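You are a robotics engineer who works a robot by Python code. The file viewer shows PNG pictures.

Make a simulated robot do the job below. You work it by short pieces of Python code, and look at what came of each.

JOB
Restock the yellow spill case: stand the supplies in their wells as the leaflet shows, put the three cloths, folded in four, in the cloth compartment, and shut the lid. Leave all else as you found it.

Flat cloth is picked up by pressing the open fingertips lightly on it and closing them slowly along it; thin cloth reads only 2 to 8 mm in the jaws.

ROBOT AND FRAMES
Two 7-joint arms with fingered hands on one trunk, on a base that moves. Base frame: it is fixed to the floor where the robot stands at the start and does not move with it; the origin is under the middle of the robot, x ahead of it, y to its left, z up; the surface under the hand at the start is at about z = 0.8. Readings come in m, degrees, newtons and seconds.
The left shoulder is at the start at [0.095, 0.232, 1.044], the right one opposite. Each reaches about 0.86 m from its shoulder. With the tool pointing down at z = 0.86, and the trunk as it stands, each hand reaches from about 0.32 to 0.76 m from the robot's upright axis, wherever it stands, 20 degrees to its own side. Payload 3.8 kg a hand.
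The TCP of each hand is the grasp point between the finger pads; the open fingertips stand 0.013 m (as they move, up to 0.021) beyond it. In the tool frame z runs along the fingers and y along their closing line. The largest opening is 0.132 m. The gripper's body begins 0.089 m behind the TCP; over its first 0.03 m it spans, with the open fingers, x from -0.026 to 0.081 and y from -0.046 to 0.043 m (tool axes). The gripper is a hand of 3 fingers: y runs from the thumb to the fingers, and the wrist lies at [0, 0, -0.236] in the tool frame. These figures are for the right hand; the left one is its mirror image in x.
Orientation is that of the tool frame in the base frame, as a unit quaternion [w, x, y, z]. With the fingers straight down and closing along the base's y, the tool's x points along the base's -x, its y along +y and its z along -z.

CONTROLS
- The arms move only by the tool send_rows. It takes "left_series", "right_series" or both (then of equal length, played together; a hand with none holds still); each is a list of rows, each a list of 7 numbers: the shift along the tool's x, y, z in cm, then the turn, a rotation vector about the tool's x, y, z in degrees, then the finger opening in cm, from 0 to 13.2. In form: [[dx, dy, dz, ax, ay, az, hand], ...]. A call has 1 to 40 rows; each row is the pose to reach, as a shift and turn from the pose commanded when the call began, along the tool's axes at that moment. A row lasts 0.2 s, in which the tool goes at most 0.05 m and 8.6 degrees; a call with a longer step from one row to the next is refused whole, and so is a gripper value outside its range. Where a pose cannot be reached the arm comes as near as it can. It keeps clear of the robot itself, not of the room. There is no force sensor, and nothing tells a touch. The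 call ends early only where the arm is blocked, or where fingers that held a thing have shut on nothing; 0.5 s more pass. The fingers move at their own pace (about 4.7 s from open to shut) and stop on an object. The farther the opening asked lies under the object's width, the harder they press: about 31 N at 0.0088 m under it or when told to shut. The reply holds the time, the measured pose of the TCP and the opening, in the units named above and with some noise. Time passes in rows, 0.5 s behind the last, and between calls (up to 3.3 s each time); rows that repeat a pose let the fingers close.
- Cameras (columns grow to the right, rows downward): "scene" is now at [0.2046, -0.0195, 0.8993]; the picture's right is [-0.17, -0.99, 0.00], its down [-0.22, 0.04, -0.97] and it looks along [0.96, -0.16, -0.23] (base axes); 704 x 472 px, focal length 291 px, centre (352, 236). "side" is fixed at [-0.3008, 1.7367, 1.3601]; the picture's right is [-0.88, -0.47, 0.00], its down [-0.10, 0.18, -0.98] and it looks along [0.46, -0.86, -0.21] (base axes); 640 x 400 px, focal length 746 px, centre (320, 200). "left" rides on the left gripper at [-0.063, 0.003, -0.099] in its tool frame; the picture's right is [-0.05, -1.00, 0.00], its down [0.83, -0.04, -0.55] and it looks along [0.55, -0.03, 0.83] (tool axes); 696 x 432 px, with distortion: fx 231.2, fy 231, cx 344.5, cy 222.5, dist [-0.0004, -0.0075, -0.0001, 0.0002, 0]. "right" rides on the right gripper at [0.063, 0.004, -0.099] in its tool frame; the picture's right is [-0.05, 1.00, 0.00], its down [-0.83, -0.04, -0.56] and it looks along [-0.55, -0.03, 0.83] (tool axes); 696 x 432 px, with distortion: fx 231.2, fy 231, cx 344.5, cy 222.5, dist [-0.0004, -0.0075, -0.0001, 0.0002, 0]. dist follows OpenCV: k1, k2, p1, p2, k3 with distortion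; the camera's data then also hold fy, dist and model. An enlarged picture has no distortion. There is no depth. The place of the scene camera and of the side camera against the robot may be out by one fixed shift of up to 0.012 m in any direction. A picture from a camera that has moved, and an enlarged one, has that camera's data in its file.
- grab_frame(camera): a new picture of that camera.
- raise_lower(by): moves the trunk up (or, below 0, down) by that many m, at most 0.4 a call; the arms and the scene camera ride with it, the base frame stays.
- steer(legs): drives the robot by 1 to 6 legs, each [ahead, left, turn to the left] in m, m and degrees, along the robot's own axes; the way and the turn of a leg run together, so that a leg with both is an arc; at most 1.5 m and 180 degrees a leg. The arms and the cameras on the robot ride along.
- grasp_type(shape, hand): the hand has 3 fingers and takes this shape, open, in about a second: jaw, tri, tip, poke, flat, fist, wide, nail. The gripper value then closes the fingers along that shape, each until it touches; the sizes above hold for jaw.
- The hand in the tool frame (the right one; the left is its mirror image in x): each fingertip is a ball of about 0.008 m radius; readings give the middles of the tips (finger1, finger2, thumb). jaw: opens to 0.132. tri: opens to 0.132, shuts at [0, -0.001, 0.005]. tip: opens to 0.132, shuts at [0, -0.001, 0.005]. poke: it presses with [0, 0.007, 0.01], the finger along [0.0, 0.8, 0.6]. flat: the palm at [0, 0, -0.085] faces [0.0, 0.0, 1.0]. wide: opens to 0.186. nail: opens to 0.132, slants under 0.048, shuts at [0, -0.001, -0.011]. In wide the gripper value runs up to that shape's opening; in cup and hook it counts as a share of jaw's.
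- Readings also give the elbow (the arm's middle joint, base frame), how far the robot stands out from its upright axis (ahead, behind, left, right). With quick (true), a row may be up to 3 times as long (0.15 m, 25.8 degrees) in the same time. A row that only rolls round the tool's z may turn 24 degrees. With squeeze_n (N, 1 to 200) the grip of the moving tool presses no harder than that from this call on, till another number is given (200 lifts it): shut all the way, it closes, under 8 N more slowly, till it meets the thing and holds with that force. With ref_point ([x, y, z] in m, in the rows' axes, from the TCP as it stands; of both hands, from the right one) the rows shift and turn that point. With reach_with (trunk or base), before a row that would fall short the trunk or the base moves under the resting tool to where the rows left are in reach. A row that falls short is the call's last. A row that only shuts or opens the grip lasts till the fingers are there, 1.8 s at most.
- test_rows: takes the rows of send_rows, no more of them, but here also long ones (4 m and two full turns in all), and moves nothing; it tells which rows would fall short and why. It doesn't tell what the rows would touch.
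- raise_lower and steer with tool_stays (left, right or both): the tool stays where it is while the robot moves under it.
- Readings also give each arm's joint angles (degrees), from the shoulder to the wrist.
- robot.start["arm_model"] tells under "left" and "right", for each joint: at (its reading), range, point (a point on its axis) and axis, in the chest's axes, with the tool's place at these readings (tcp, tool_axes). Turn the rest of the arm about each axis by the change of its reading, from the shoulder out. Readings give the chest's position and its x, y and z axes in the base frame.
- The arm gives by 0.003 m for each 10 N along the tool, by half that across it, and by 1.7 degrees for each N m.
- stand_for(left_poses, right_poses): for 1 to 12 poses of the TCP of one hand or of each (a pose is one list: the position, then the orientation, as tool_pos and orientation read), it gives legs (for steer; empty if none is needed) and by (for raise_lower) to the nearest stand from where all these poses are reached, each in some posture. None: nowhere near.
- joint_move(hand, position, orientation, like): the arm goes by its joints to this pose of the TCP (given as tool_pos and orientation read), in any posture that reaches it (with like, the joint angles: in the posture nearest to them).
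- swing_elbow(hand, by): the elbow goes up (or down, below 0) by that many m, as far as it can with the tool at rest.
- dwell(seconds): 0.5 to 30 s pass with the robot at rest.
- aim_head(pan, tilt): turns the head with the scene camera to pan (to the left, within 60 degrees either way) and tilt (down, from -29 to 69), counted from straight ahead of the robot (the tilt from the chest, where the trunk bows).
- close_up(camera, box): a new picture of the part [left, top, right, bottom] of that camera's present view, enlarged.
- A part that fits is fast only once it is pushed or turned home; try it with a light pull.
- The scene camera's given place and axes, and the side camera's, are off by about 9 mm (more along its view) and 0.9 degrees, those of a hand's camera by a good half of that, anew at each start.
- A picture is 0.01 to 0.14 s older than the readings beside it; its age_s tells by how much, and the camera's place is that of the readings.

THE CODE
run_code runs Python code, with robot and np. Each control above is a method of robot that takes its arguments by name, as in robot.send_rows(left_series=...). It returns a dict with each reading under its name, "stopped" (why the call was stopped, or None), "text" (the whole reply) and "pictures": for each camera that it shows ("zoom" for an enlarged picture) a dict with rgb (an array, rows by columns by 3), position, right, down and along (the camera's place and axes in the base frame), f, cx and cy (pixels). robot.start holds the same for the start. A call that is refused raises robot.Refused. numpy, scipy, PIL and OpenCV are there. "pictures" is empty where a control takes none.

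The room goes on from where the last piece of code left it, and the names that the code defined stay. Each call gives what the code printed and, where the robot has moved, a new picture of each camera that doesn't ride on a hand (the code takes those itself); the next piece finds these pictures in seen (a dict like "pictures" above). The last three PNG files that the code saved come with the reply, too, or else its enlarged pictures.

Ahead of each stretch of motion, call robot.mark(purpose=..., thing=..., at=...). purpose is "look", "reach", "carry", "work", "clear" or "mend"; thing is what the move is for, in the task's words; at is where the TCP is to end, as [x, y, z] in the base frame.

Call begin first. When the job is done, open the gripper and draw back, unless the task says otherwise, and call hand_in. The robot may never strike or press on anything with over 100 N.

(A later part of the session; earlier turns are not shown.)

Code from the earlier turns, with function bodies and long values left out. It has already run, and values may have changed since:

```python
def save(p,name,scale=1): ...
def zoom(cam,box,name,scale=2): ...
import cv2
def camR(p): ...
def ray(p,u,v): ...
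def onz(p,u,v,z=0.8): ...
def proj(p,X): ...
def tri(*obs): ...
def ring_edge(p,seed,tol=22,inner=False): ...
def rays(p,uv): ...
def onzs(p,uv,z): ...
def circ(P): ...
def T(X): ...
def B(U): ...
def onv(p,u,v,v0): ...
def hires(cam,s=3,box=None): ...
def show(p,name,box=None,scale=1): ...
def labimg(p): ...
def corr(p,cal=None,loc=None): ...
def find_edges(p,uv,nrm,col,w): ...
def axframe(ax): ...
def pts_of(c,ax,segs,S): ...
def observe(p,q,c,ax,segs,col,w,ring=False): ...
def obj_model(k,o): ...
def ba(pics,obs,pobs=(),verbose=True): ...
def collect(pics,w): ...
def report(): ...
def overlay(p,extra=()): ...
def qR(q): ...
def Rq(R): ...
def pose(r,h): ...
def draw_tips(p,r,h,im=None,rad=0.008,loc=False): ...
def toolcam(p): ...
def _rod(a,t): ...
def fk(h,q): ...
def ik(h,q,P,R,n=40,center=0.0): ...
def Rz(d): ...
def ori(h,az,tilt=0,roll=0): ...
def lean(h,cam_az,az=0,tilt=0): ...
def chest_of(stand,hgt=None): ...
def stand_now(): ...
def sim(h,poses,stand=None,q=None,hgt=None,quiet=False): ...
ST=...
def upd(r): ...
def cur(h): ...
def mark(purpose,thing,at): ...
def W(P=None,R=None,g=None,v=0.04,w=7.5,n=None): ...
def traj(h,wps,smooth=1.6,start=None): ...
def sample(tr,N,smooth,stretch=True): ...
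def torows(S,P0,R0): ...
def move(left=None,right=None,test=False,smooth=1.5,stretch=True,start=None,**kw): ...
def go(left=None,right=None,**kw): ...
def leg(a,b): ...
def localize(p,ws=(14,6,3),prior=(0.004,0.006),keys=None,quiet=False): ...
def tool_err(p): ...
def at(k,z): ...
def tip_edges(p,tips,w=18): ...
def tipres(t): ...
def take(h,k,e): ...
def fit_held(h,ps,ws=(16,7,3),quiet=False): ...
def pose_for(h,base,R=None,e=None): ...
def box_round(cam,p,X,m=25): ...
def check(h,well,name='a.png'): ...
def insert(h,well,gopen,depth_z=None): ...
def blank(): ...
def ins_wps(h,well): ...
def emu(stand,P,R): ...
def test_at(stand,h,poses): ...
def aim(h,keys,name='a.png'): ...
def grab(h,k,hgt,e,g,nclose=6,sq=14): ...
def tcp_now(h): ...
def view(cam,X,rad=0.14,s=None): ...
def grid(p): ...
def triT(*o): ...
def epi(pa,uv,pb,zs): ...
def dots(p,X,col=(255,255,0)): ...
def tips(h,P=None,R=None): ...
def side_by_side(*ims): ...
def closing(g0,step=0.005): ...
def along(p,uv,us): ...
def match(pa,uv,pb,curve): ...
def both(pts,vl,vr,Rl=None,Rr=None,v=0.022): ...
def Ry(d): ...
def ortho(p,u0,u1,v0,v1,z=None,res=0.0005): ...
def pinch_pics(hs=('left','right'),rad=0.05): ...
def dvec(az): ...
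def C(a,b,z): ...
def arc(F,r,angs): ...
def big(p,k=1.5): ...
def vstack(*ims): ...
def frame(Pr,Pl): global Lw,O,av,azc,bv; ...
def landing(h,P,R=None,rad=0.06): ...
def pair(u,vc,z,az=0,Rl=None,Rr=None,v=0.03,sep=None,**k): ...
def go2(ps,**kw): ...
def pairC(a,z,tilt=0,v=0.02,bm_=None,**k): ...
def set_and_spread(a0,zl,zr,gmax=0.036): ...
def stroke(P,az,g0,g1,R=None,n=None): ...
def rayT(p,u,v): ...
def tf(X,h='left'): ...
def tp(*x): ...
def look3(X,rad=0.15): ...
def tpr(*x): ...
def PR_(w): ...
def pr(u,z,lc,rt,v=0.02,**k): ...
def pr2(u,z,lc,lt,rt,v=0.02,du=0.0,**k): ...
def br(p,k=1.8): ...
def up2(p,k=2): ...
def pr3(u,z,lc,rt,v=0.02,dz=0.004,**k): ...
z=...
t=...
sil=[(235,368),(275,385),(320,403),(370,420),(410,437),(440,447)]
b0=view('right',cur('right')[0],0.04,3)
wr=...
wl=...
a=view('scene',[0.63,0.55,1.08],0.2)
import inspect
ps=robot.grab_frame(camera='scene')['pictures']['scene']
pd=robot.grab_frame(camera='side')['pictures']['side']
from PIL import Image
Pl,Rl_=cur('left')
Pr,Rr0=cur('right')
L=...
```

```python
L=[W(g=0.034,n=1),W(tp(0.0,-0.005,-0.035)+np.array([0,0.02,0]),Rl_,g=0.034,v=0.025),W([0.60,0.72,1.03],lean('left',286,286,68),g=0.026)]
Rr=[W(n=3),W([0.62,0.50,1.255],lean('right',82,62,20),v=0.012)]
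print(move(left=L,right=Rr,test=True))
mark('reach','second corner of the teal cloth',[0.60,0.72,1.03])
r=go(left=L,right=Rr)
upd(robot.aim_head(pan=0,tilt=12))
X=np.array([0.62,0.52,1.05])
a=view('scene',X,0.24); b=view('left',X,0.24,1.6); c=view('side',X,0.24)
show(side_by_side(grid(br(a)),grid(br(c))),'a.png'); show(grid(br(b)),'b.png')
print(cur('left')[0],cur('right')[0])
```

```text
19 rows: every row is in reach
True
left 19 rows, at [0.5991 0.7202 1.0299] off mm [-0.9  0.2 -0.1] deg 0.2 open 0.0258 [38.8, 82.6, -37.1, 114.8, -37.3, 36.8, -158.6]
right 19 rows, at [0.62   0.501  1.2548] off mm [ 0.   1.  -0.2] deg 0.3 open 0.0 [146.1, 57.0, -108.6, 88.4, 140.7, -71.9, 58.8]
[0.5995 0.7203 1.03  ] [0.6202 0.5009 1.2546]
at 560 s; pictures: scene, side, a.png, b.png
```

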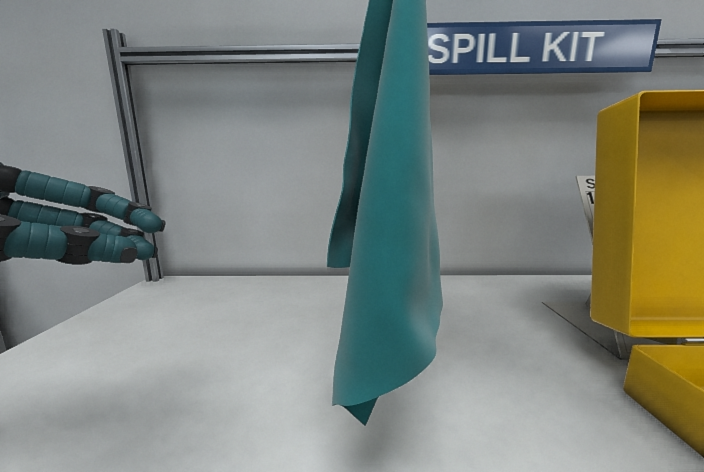

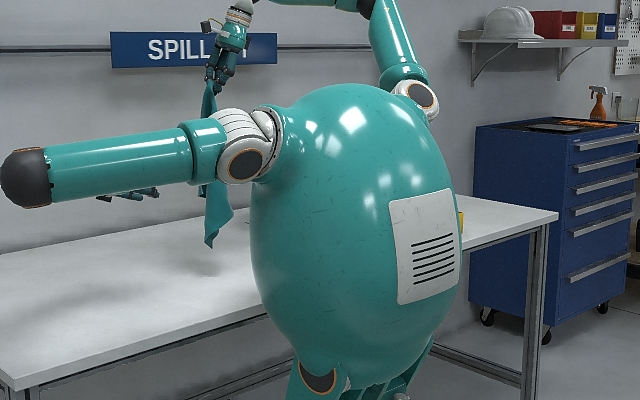

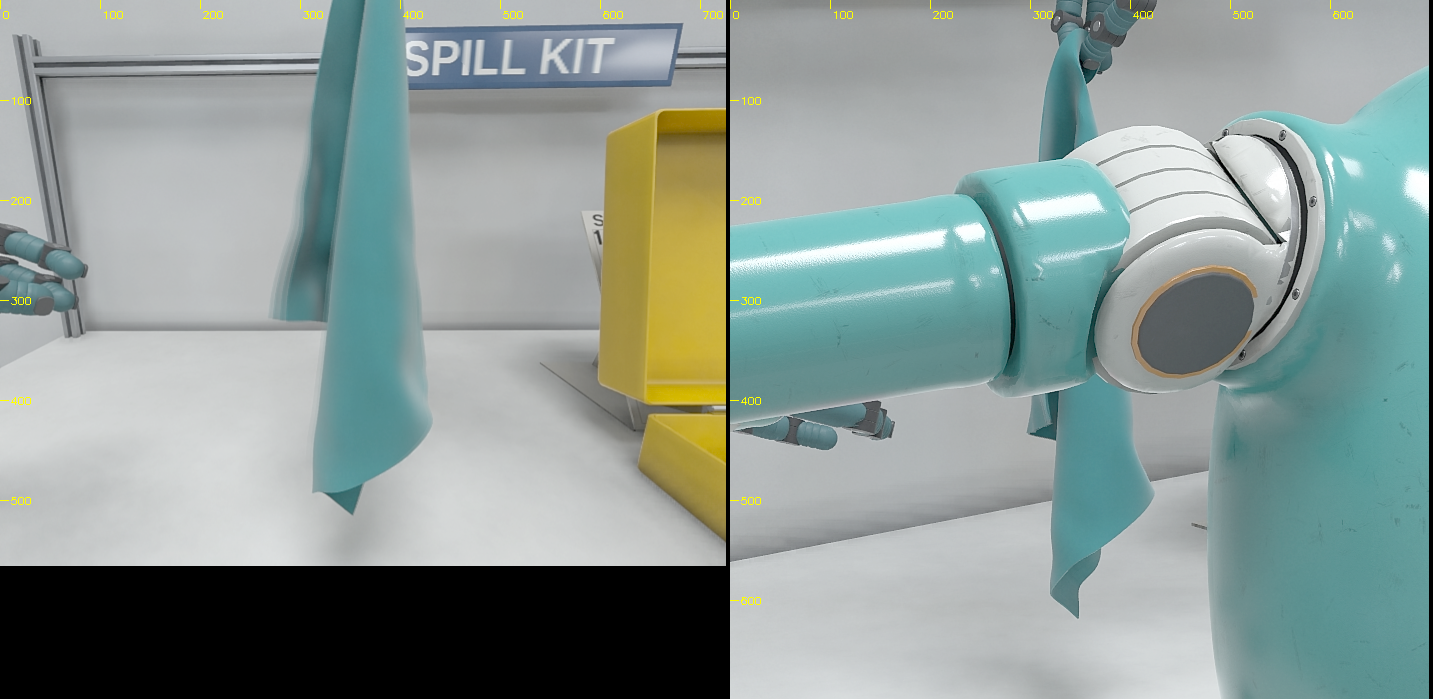

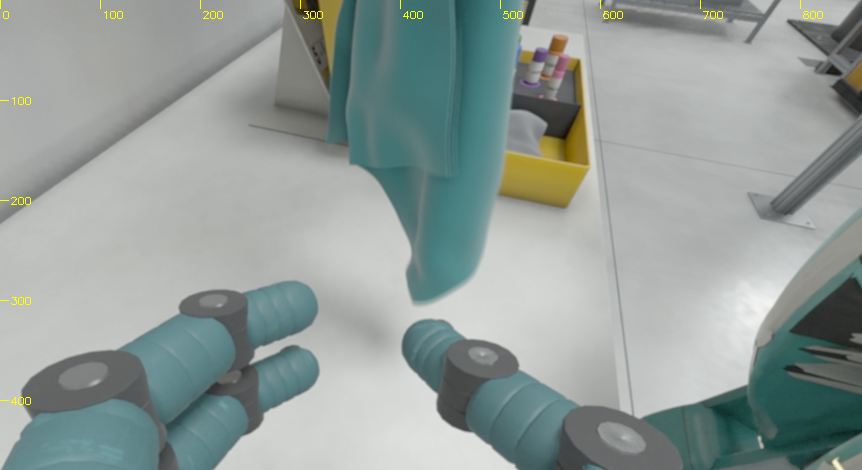

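```python
X=np.array([0.64,0.54,1.0])
a=view('scene',X,0.14); b=view('left',X,0.14,2.6); c=view('side',X,0.14); d=view('right',X,0.14,2.6)
show(side_by_side(grid(br(a)),grid(br(c))),'a.png'); show(side_by_side(grid(br(b)),grid(br(d))),'b.png')
```

```text
at 564 s; pictures: a.png, b.png
```

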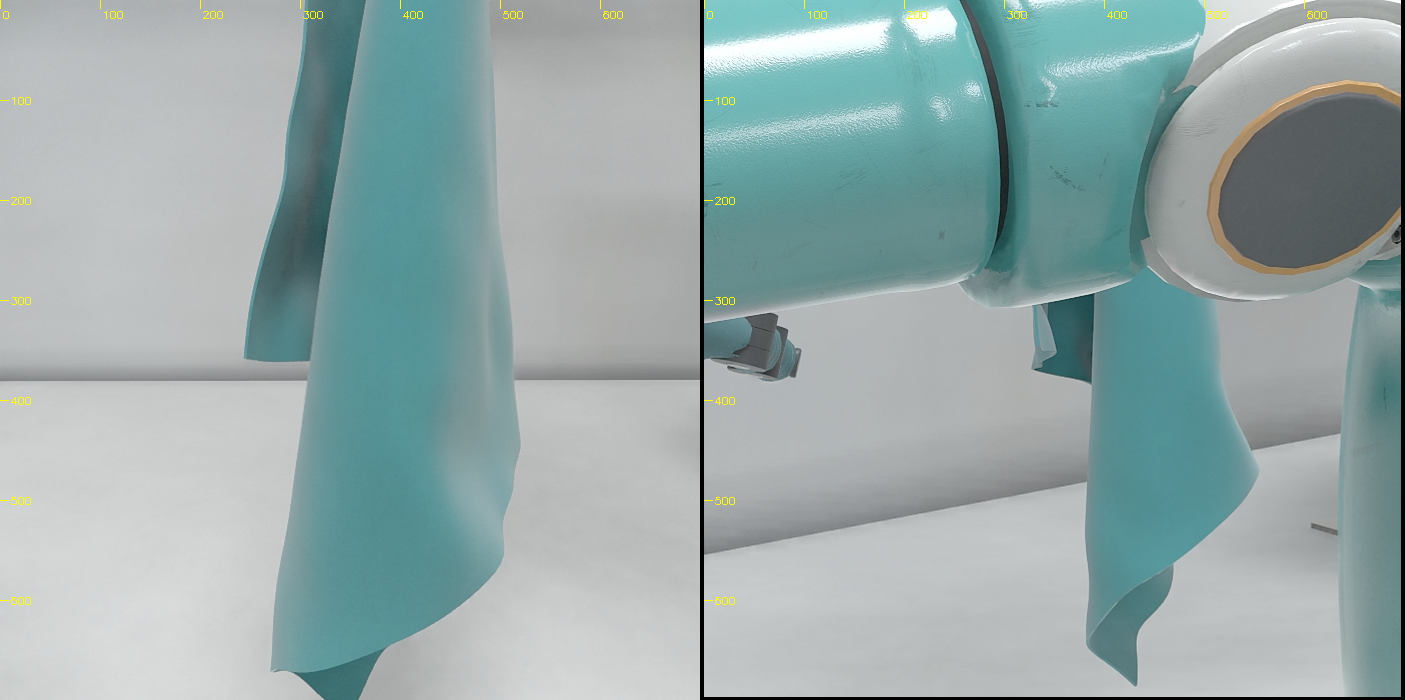

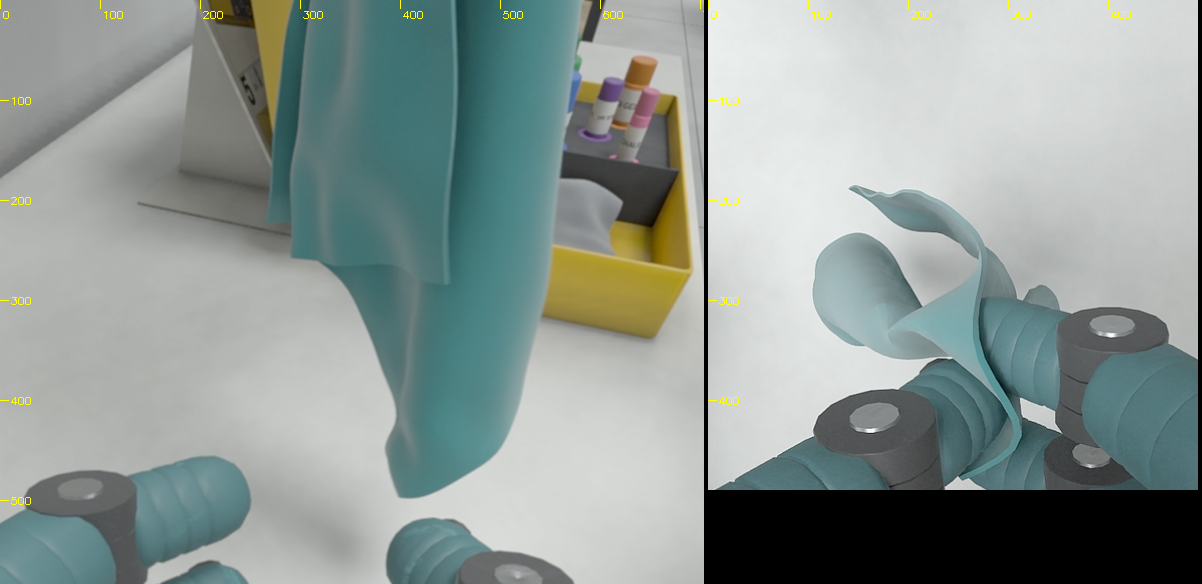

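```python
A_,res=triT((a,245,358),(b,446,283),(d,142,188)); print(A_,res)
print(triT((a,245,358),(b,446,283)))
for uv in [(165,192),(190,192),(215,193),(240,207),(265,240),(272,270)]:
    print(uv,match(d,uv,b,[(446,283),(449,200),(453,100),(455,0)]))
# hem of the flap
for uv in [(420,277),(385,268),(340,262),(295,257)]:
    print(uv,match(b,uv,d,[(142,188),(165,205),(185,222),(215,230),(250,240),(272,270)]), match(b,uv,a,[(245,358),(280,360),(310,360),(380,365)]))
```

```text
[0.5946 0.5787 1.0106] [0.0021, 0.0029, 0.0028]
(array([0.5973, 0.5782, 1.0098]), [0.0015, 0.0015])
(165, 192) (array([0.6043, 0.5702, 1.0446]), [0.0, 0.0])
(190, 192) (array([0.6134, 0.5635, 1.0754]), [0.0025, 0.0025])
(215, 193) (array([0.6189, 0.5604, 1.075 ]), [0.0076, 0.0076])
(240, 207) (array([0.6243, 0.5522, 1.0738]), [0.0119, 0.0119])
(265, 240) (array([0.6294, 0.536 , 1.071 ]), [0.015, 0.015])
(272, 270) (array([0.6306, 0.5224, 1.0681]), [0.0144, 0.0144])
(420, 277) (array([0.6078, 0.5614, 0.9993]), [0.0, 0.0]) (array([0.6061, 0.5778, 1.0083]), [0.0, 0.0])
(385, 268) (array([0.6232, 0.5526, 0.9953]), [0.0002, 0.0002]) (array([0.6205, 0.5663, 1.0027]), [0.0001, 0.0001])
(340, 262) (array([0.6437, 0.5427, 0.9888]), [0.0002, 0.0002]) (array([0.6405, 0.5551, 0.9957]), [0.0, 0.0])
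(295, 257) (array([0.6615, 0.525 , 0.9777]), [0.0072, 0.0072]) (array([0.6631, 0.5426, 0.9871]), [0.0001, 0.0001])
at 564 s; pictures: none, as the robot has not moved
```

```python
Pr,Rr0=cur('right')
az=302; Rp=lean('left',az,az,76)
L=[W([0.607,0.632,1.037],Rp,g=0.026,v=0.012,w=3)]
Rr=[W(Pr,Rz(-30)@Rr0,w=3.5)]
print(move(left=L,right=Rr,test=True)); sim('right',[PR_(Rr[0])]); sim('left',[PR_(L[0])])
mark('reach','second corner of the teal cloth',[0.607,0.632,1.037])
r=go(left=L,right=Rr)
```

```text
11 rows: every row is in reach
True
[0.6202 0.5009 1.2546] err 0.000/0.000 [132.  57. -83.  94. 116. -84. 105.] elbow [0.42 0.2  1.41]
[0.607 0.632 1.037] err 0.000/0.000 [  82.   82.  -94.  132.  -56.  -15. -131.] elbow [0.36 1.07 1.23]
left 11 rows, at [0.6071 0.6324 1.0369] off mm [ 0.1  0.4 -0.1] deg 0.2 open 0.0258 [76.1, 81.6, -87.3, 131.4, -50.0, -13.0, -138.8]
right 11 rows, at [0.6197 0.5005 1.2549] off mm [-0.5 -0.4  0.3] deg 0.2 open 0.0 [151.6, 54.9, -112.3, 93.4, 133.4, -68.9, 94.5]
at 567 s; pictures: scene, side
```

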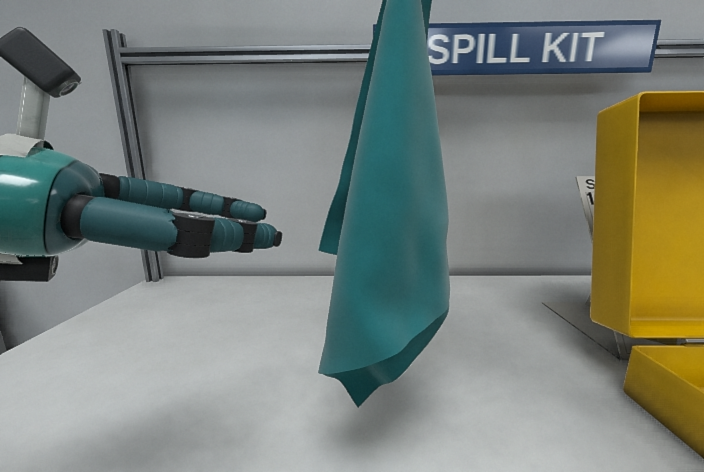

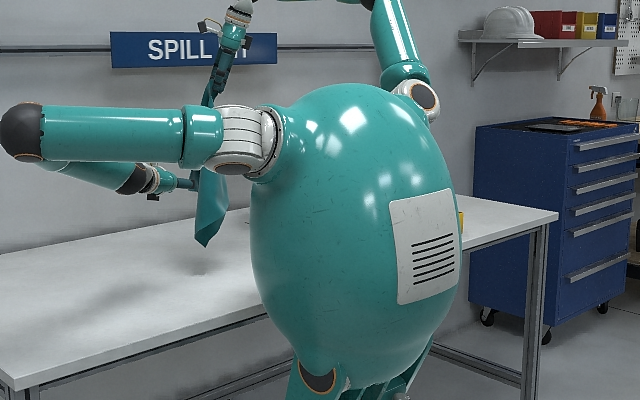

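```python
X=np.array([0.636,0.583,1.02])
a=view('scene',X,0.09); b=view('left',X,0.07,2.6); c=view('side',X,0.09); d=view('right',X,0.12,3.5)
show(side_by_side(grid(br(a)),grid(br(c))),'a.png'); show(side_by_side(grid(br(b)),grid(br(d))),'b.png')
```

```text
at 567 s; pictures: a.png, b.png
```

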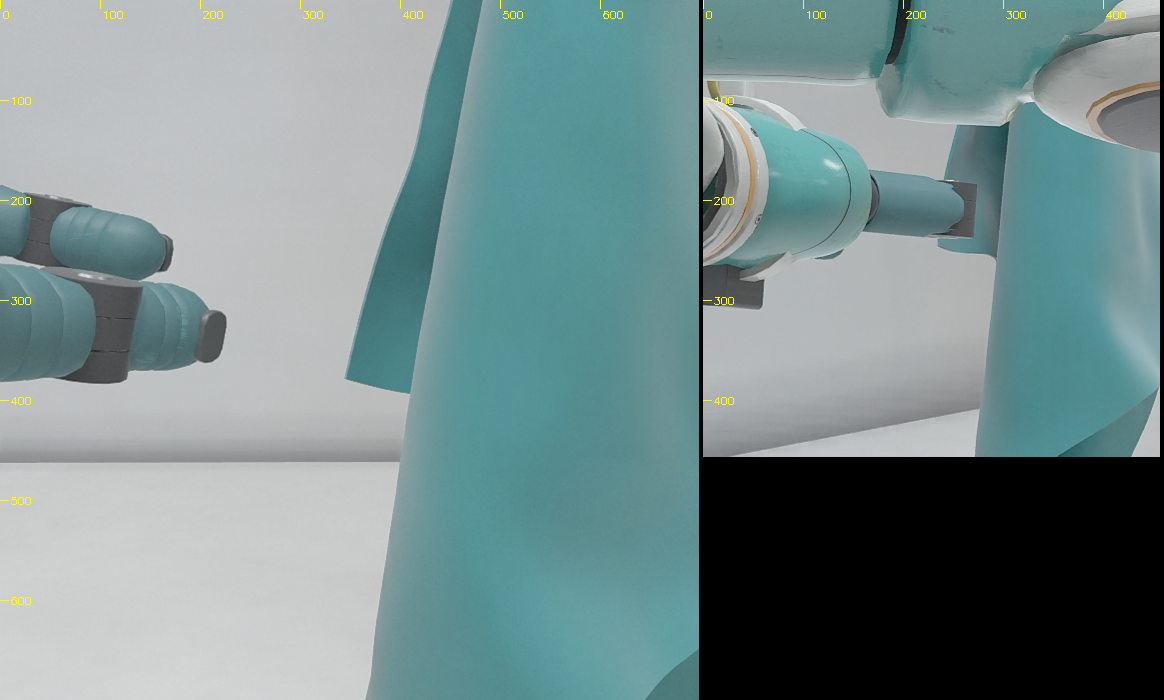

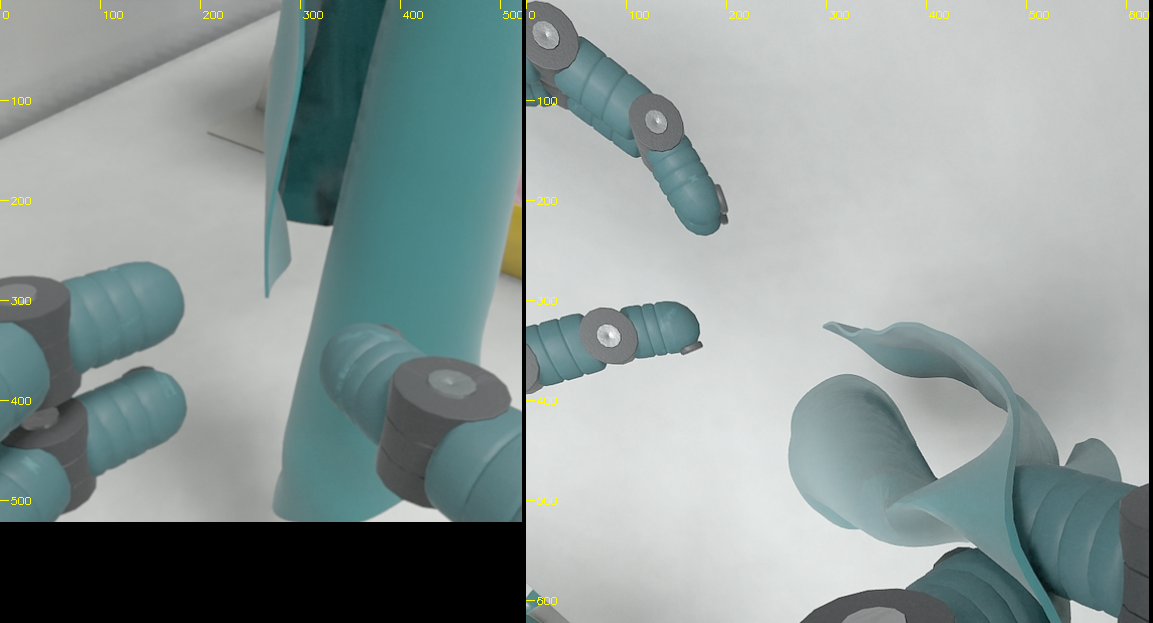

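```python
A_,res=triT((a,346,378),(b,267,297),(d,297,326)); print(A_,res,tf(A_))
A2,res=triT((a,346,378),(b,267,297)); print(A2,res,tf(A2))
for uv in [(358,335),(372,280),(390,220),(412,160)]:
    Y,res=match(a,uv,b,[(267,297),(269,240),(277,180),(290,130),(300,70)]); print(uv,Y,tf(Y),res)
for uv in [(375,386),(408,393)]:
    Y,res=match(a,uv,b,[(267,297),(280,275),(291,258)]); print(uv,Y,tf(Y),res)
print(tips('left'), ST['left_fingertips'])
print(triT((a,200,325),(b,362,362),(d,148,328)))
a2=view('scene',X,0.09); b2=view('left',X,0.07,2.6)
show(side_by_side(grid(br(a2)),grid(br(b2))),'a.png')
```

```text
[0.63   0.5848 1.0131] [0.0016, 0.0025, 0.002] [ 0.0104 -0.0059  0.0567]
[0.6325 0.5848 1.0123] [0.0015, 0.0015] [ 0.0108 -0.0038  0.0582]
(358, 335) [0.6351 0.5809 1.024 ] [-0.0016 -0.0037  0.0599] [0.0002, 0.0002]
(372, 280) [0.6362 0.5769 1.0381] [-0.0163 -0.0048  0.0603] [0.0001, 0.0001]
(390, 220) [0.6359 0.5719 1.0533] [-0.0321 -0.0076  0.0605] [0.0, 0.0]
(412, 160) [0.637  0.567  1.0659] [-0.0454 -0.0093  0.0621] [0.0023, 0.0023]
(375, 386) [0.6339 0.5767 1.011 ] [ 0.0103 -0.0069  0.0659] [0.0, 0.0]
(408, 393) [0.6366 0.5684 1.0082] [ 0.0109 -0.0091  0.0748] [0.0, 0.0]
[[0.6292 0.6376 1.0479]
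 [0.6263 0.642  1.0248]
 [0.5912 0.6178 1.0357]] [[-0.0124, 0.0215, 0.0044], [0.0113, 0.0214, 0.0049], [0.0002, -0.0212, 0.0041]]
(array([0.591 , 0.6131, 1.0356]), [0.0042, 0.0034, 0.0034])
at 567 s; pictures: a.png
```

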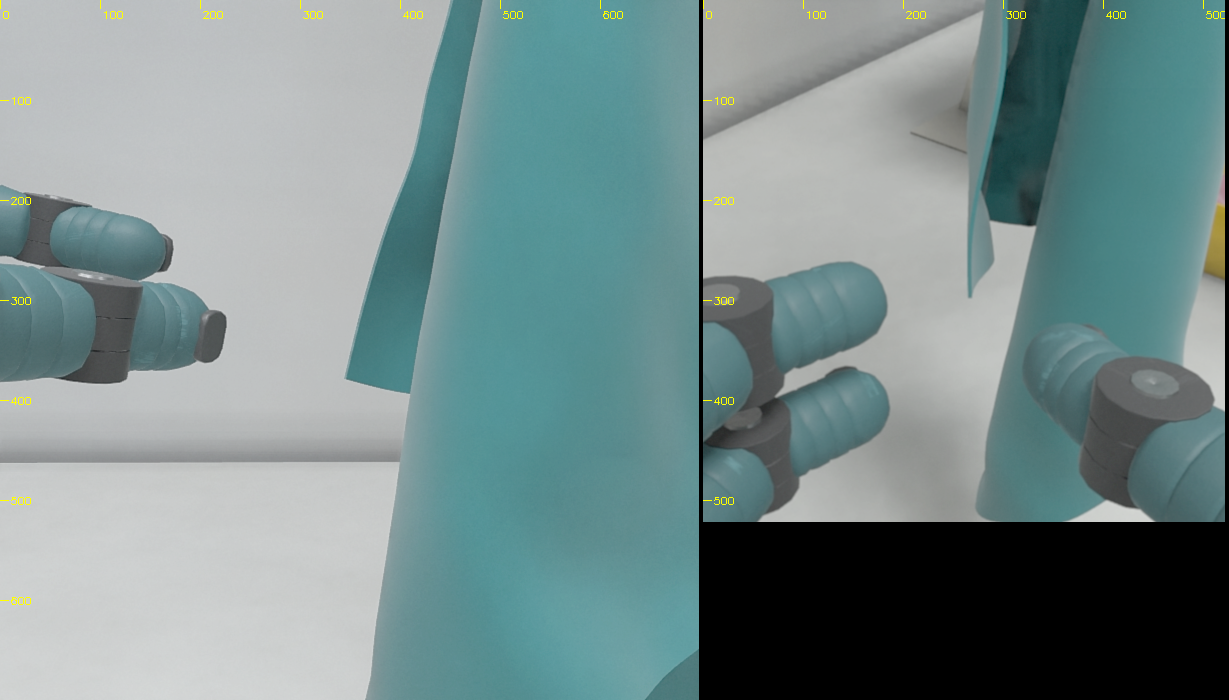

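```python
import matplotlib; matplotlib.use('Agg'); import matplotlib.pyplot as plt
def sil(p,pts,z):
    """rays through a silhouette polyline -> the line where their sheet cuts height z"""
    out=[]
    c_=np.array(pts,float); t=np.linspace(0,len(c_)-1,400); cc=np.c_[np.interp(t,range(len(c_)),c_[:,0]),np.interp(t,range(len(c_)),c_[:,1])]
    for uv in cc:
        o,dd=rayT(p,*uv); s=(z-o[2])/dd[2]
        if 0<s<2: out.append(o+s*dd)
    return np.array(out)
z=1.03
fig,ax=plt.subplots(figsize=(8,8))
for p,pts,l in [(a,[(482,0),(445,200),(410,393),(385,560)],'scene L'),(b,[(383,0),(345,170),(320,290),(290,410)],'left L'),(b,[(522,120),(500,240),(482,340)],'left R'),(c,[(305,125),(293,255),(275,450)],'side L')]:
    S=sil(p,pts,z); ax.plot(S[:,1],S[:,0],'.',label=l)
t=tips('left'); ax.plot(t[:,1],t[:,0],'ko'); ax.plot([0.5848,0.5767,0.5684],[0.6325,0.6339,0.6366],'r-')
Pl,Rl_=cur('left'); t=tips('left',tp(-0.0065,-0.003,0.074)); 
for q in t: ax.add_patch(plt.Circle((q[1],q[0]),0.008,fill=False))
ax.set_xlim(0.66,0.48); ax.set_ylim(0.52,0.70); ax.set_aspect('equal'); ax.grid(); ax.legend(); fig.savefig('a.png',dpi=90)
```

```text
Traceback (most recent call last):
  File "code224", line 1, in <module>
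    import matplotlib; matplotlib.use('Agg'); import matplotlib.pyplot as plt
    ^^^^^^^^^^^^^^^^^
ModuleNotFoundError: No module named 'matplotlib'
at 567 s; pictures: none, as the robot has not moved
```

```python
def sil(p,pts,z):
    out=[]
    c_=np.array(pts,float); t=np.linspace(0,len(c_)-1,600); cc=np.c_[np.interp(t,range(len(c_)),c_[:,0]),np.interp(t,range(len(c_)),c_[:,1])]
    for uv in cc:
        o,dd=rayT(p,*uv); s=(z-o[2])/dd[2]
        if 0<s<2: out.append(o+s*dd)
    return np.array(out)
z=1.03
im=np.full((900,900,3),255,np.uint8)
px=lambda q:(int((0.66-q[1])*5000),int((0.70-q[0])*5000))
for k in np.arange(0.48,0.705,0.02):
    cv2.line(im,px((k,0.66)),px((k,0.48)),(220,220,220)); cv2.line(im,px((0.70,k)),px((0.52,k)),(220,220,220))
    cv2.putText(im,'%.2f'%k,px((k,0.66)),0,0.4,(0,0,0)); cv2.putText(im,'%.2f'%k,px((0.696,k)),0,0.4,(0,0,0))
for p,pts,col in [(a,[(482,0),(445,200),(410,393),(385,560)],(255,0,0)),(b,[(383,0),(345,170),(320,290),(290,410)],(0,160,0)),(b,[(522,120),(500,240),(482,340)],(0,200,200)),(c,[(305,125),(293,255),(275,450)],(0,0,255))]:
    for q in sil(p,pts,z): cv2.circle(im,px(q),1,col,-1)
for q in tips('left'): cv2.circle(im,px(q),40,(0,0,0))
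cv2.polylines(im,[np.array([px(q) for q in [(0.635,0.579),(0.637,0.572),(0.640,0.564)]])],False,(200,0,200),2)
Pl,Rl_=cur('left')
for q in tips('left',tp(-0.0065,-0.003,0.074)): cv2.circle(im,px(q),40,(120,120,120))
show(im,'a.png')
```

```text
at 567 s; pictures: a.png
```

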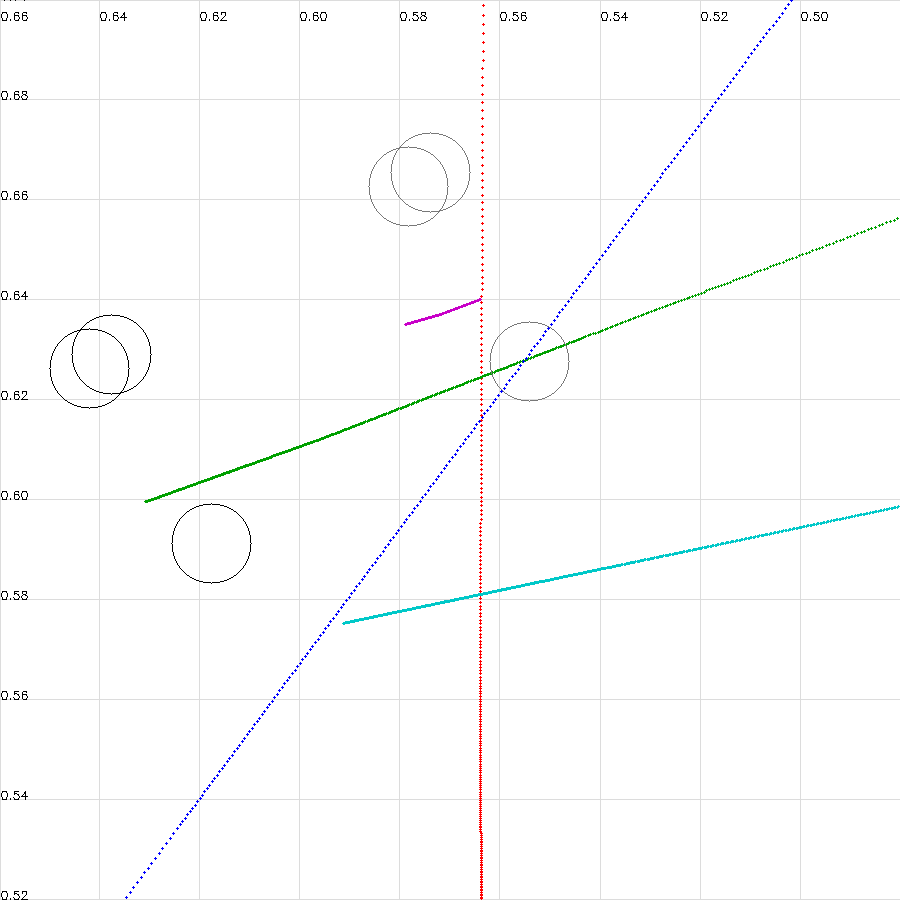

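```python
az=291; Rp=lean('left',az,az,76); Pg=np.array([0.6440,0.5680,1.0245])
L=[W(Pg-0.035*Rp[:,2],Rp,g=0.02,v=0.014,w=4),W(Pg,Rp,g=0.02,v=0.009)]
print(move(left=L,test=True))
mark('reach','second corner of the teal cloth',Pg)
r=go(left=L,smooth=0.8)
X=Pg
a=view('scene',X,0.06); b=view('left',X,0.045,3); d=view('right',X,0.08,4)
show(side_by_side(grid(br(a)),grid(br(b)),grid(br(d))),'a.png')
```

```text
9 rows: every row is in reach
True
left 8 rows, at [0.6435 0.5676 1.024 ] off mm [-0.5 -0.4 -0.5] deg 0.3 open 0.0194 [62.4, 64.0, -64.1, 114.3, -61.9, 9.5, -133.2]
at 570 s; pictures: scene, side, a.png
```

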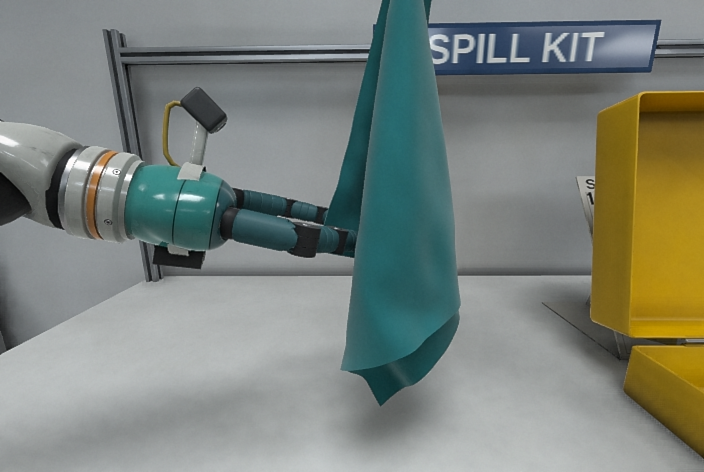

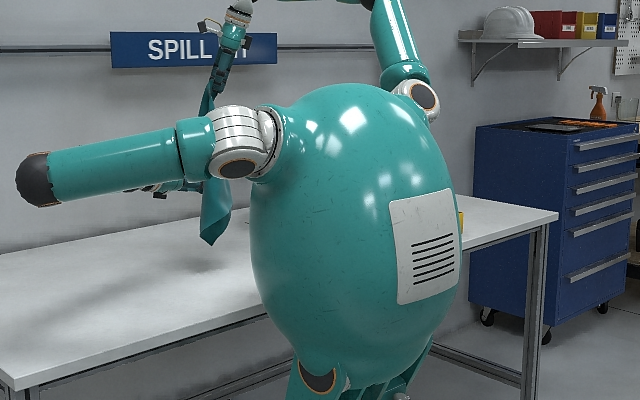

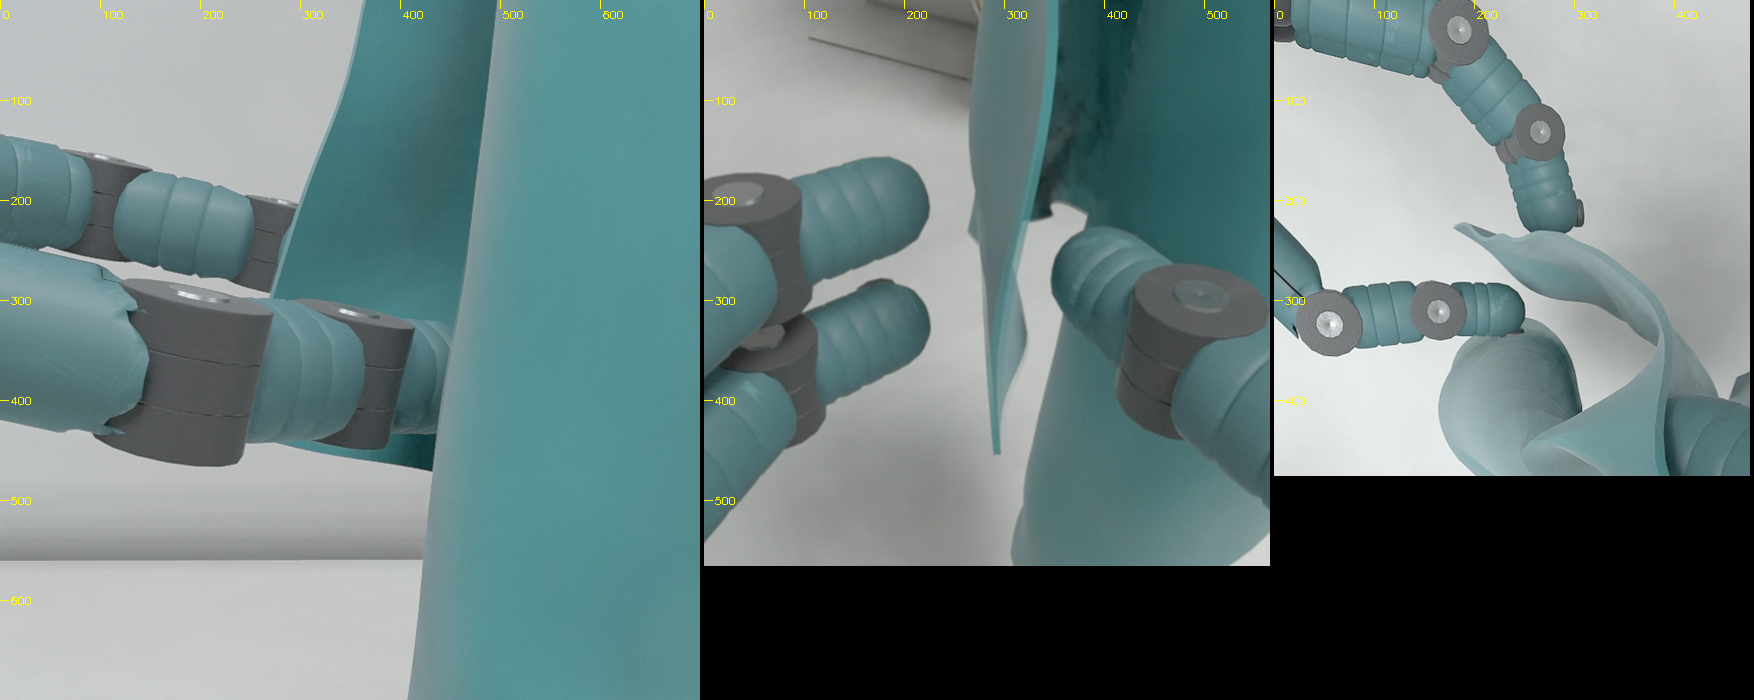

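```python
A_,res=triT((a,232,433),(b,292,453)); print(A_,res,tf(A_))
A_,res=triT((a,232,433),(b,292,453),(d,181,227)); print(A_,res,tf(A_))
for uv in [(272,298),(300,205)]:
    Y,res=match(a,uv,b,[(292,453),(297,330),(320,230),(345,100),(350,0)]); print(uv,Y,tf(Y),res)
for uv in [(350,457),(430,470)]:
    Y,res=match(a,uv,b,[(292,453),(305,400),(325,340)]); print(uv,Y,tf(Y),res)
```

```text
[0.6341 0.5882 1.0123] [0.0008, 0.0008] [ 0.0169 -0.0015 -0.019 ]
[0.6334 0.587  1.0119] [0.0011, 0.0017, 0.002] [ 0.017  -0.0025 -0.0181]
(272, 298) [0.6367 0.5804 1.035 ] [-0.0072 -0.0019 -0.0166] [0.0001, 0.0001]
(300, 205) [0.6362 0.5754 1.0503] [-0.0231 -0.0041 -0.016 ] [0.0002, 0.0002]
(350, 457) [0.637  0.5681 1.0075] [ 0.0167 -0.0059  0.0014] [0.0001, 0.0001]
(430, 470) [0.6391 0.5563 1.0028] [ 0.0184 -0.008   0.0139] [0.0024, 0.0024]
at 570 s; pictures: none, as the robot has not moved
```

```python
Pl,Rl_=cur('left')
mark('reach','second corner of the teal cloth',tp(0.002,-0.002,-0.003))
r=go(left=[W(tp(0.002,-0.002,-0.003),Rl_,g=0.012,n=1),W(g=0.0,n=3)],squeeze_n=25,smooth=0)
b=view('left',cur('left')[0],0.045,3); a=view('scene',cur('left')[0],0.06)
show(side_by_side(grid(br(a)),grid(br(b))),'a.png')
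L=[W([0.62,0.60,1.075],lean('left',285,285,50),v=0.02,w=5),W([0.545,0.657,1.135],lean('left',270,280,8),v=0.02,w=5)]
Rr=[W([0.595,0.465,1.215],lean('right',68,50,17),v=0.02,w=5,n=6),W([0.545,0.409,1.135],lean('right',90,80,12),v=0.02,w=5)]
print(move(left=L,right=Rr,test=True)); sim('left',[PR_(w) for w in L]); sim('right',[PR_(w) for w in Rr])
```

```text
left 4 rows, at [0.64   0.5698 1.0231] off mm [-0.4 -0.3  0.3] deg 0.2 open 0.0 [61.9, 64.5, -64.1, 115.0, -62.1, 9.1, -133.4]
16 rows: every row is in reach
True
[0.62  0.6   1.075] err 0.000/0.000 [  88.   72.  -71.  115.  -68.   39. -110.] elbow [0.41 1.03 1.24]
[0.545 0.657 1.135] err 0.000/0.000 [ 114.   64.  -75.  112.  -62.   86. -107.] elbow [0.43 0.97 1.33]
[0.595 0.465 1.215] err 0.000/0.000 [129.  65. -85. 102. 121. -80.  87.] elbow [0.4  0.16 1.39]
[0.545 0.409 1.135] err 0.000/0.000 [112.  74. -76. 115. 119. -83.  67.] elbow [0.4  0.1  1.33]
at 573 s; pictures: scene, side, a.png
```

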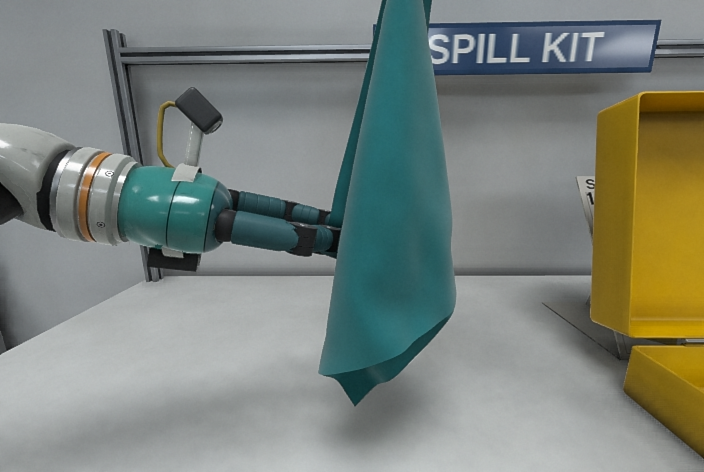

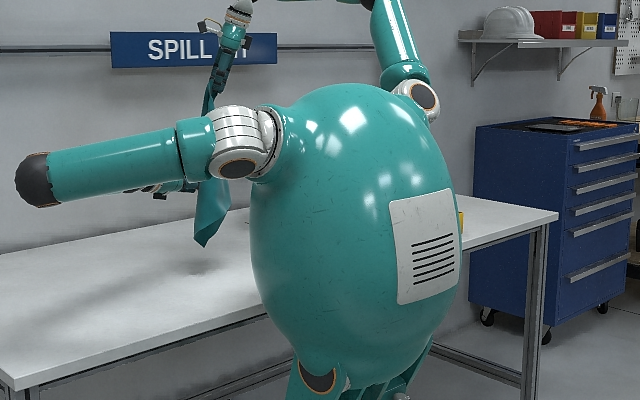

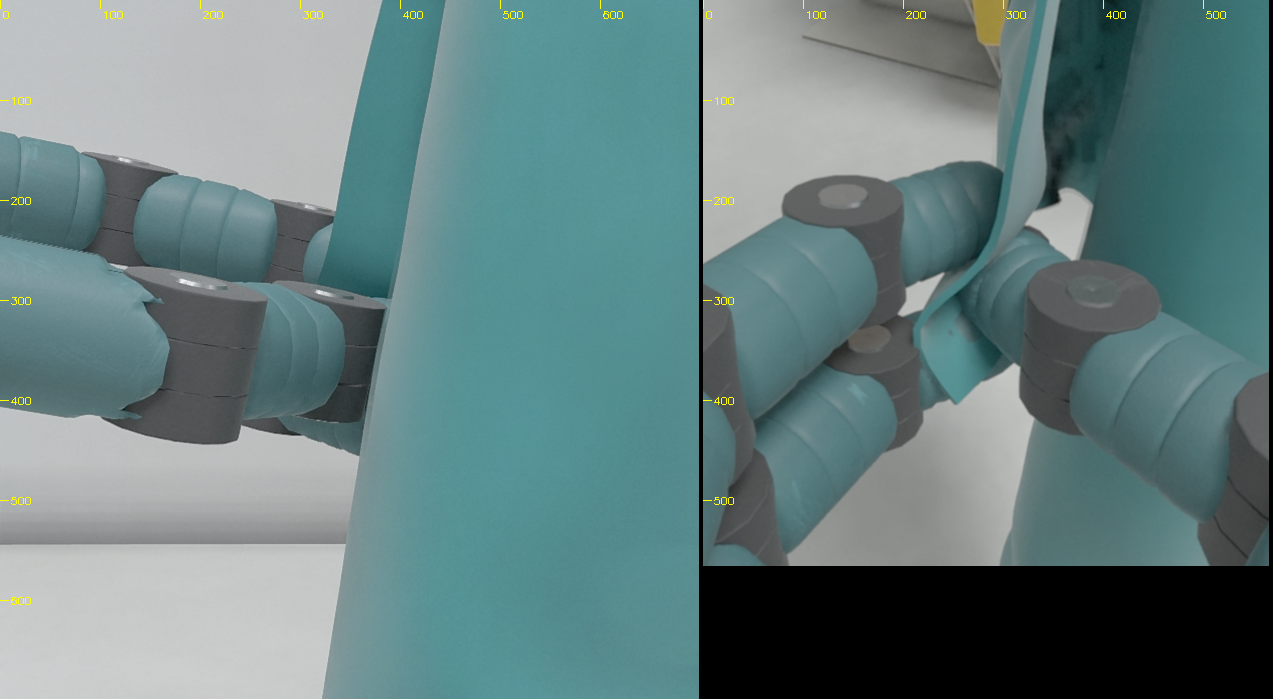

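```python
mark('work','spread the teal cloth',[0.545,0.657,1.135])
r=go(left=L,right=Rr)
a=view('scene',np.array([0.545,0.533,1.0]),0.22); c=view('side',np.array([0.545,0.533,1.0]),0.22)
show(side_by_side(grid(br(a)),grid(br(c))),'a.png'); show(pinch_pics(),'b.png')
```

```text
left 16 rows, at [0.5454 0.6576 1.1359] off mm [0.4 0.6 0.9] deg 0.4 open 0.0 [120.1, 65.1, -82.9, 111.5, -59.3, 82.1, -109.2]
right 16 rows, at [0.5458 0.4091 1.1345] off mm [ 0.8  0.1 -0.5] deg 0.2 open 0.0 [137.9, 73.9, -109.0, 115.4, 129.4, -69.2, 56.9]
at 579 s; pictures: scene, side, a.png, b.png
```

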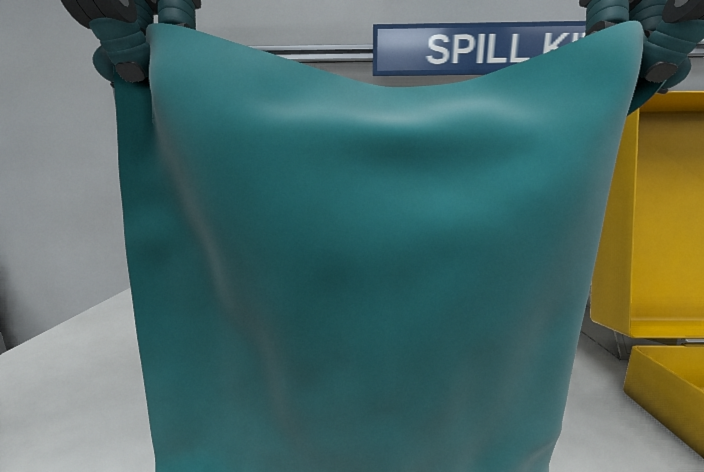

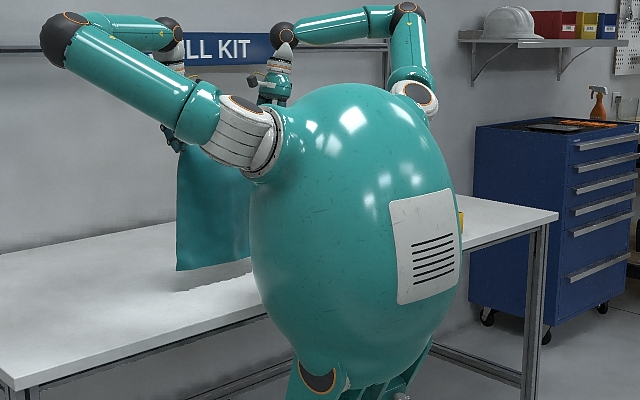

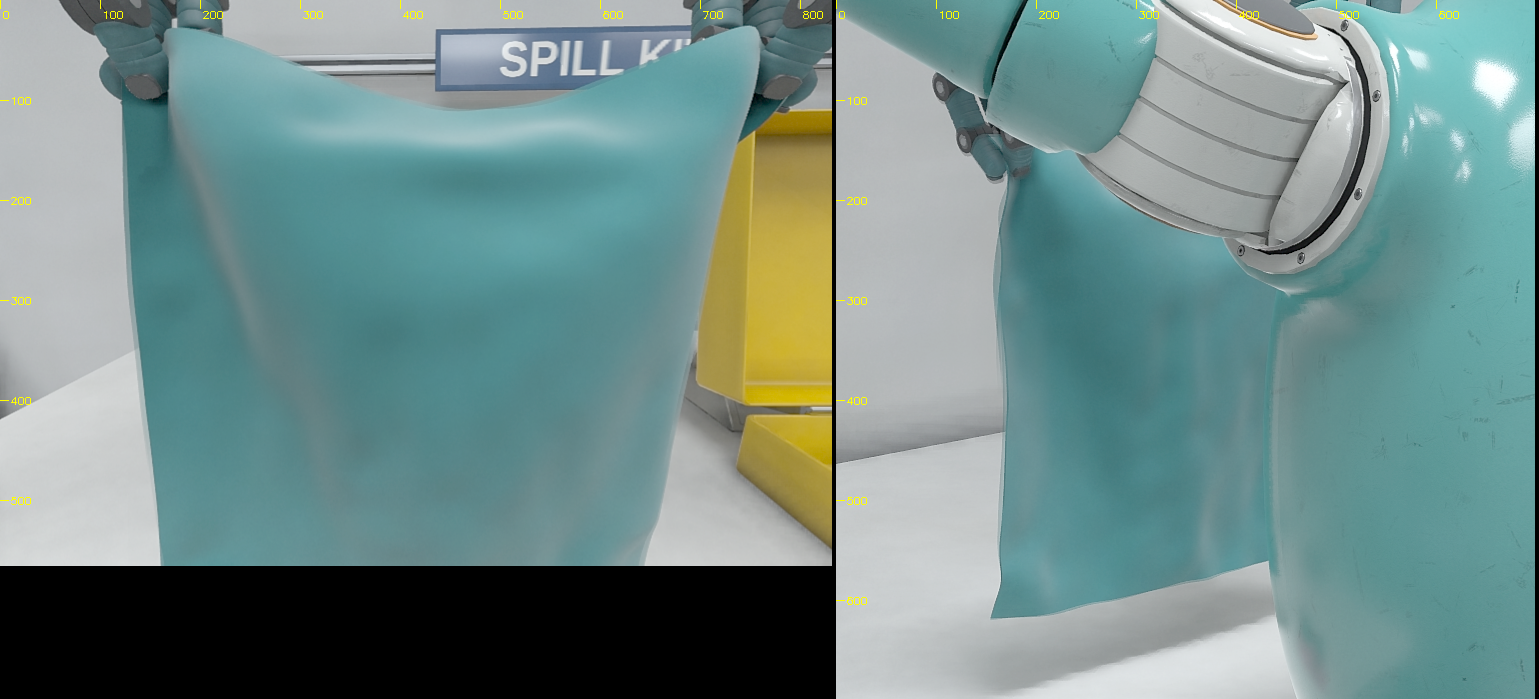

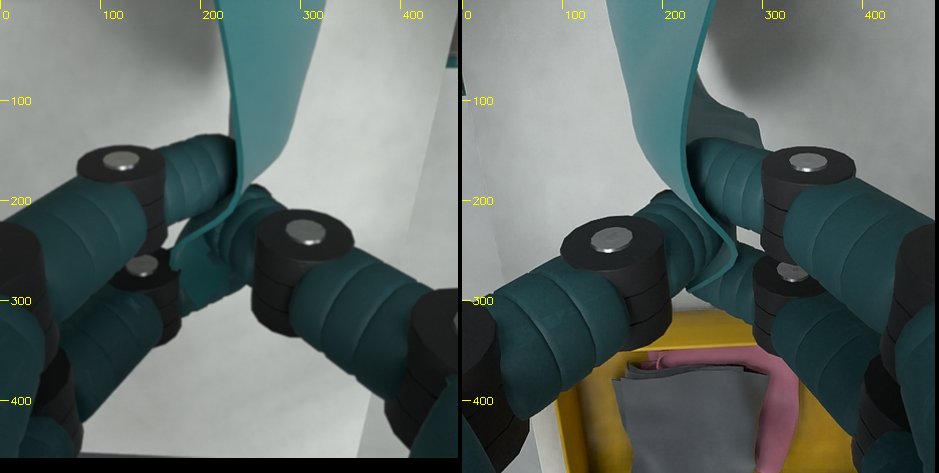

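```python
mark('look','hem of the teal cloth',cur('left')[0])
upd(robot.aim_head(pan=0,tilt=30))
a=corr(hires('scene',1.6)); b=corr(hires('left',1.5)); d=corr(hires('right',1.5)); c=view('side',np.array([0.545,0.533,1.0]),0.22)
show(grid(br(a)),'a.png'); show(np.vstack([grid(br(b)),grid(br(d))]),'b.png'); show(grid(br(c)),'c.png')
```

```text
at 581 s; pictures: scene, side, a.png, b.png, c.png
```

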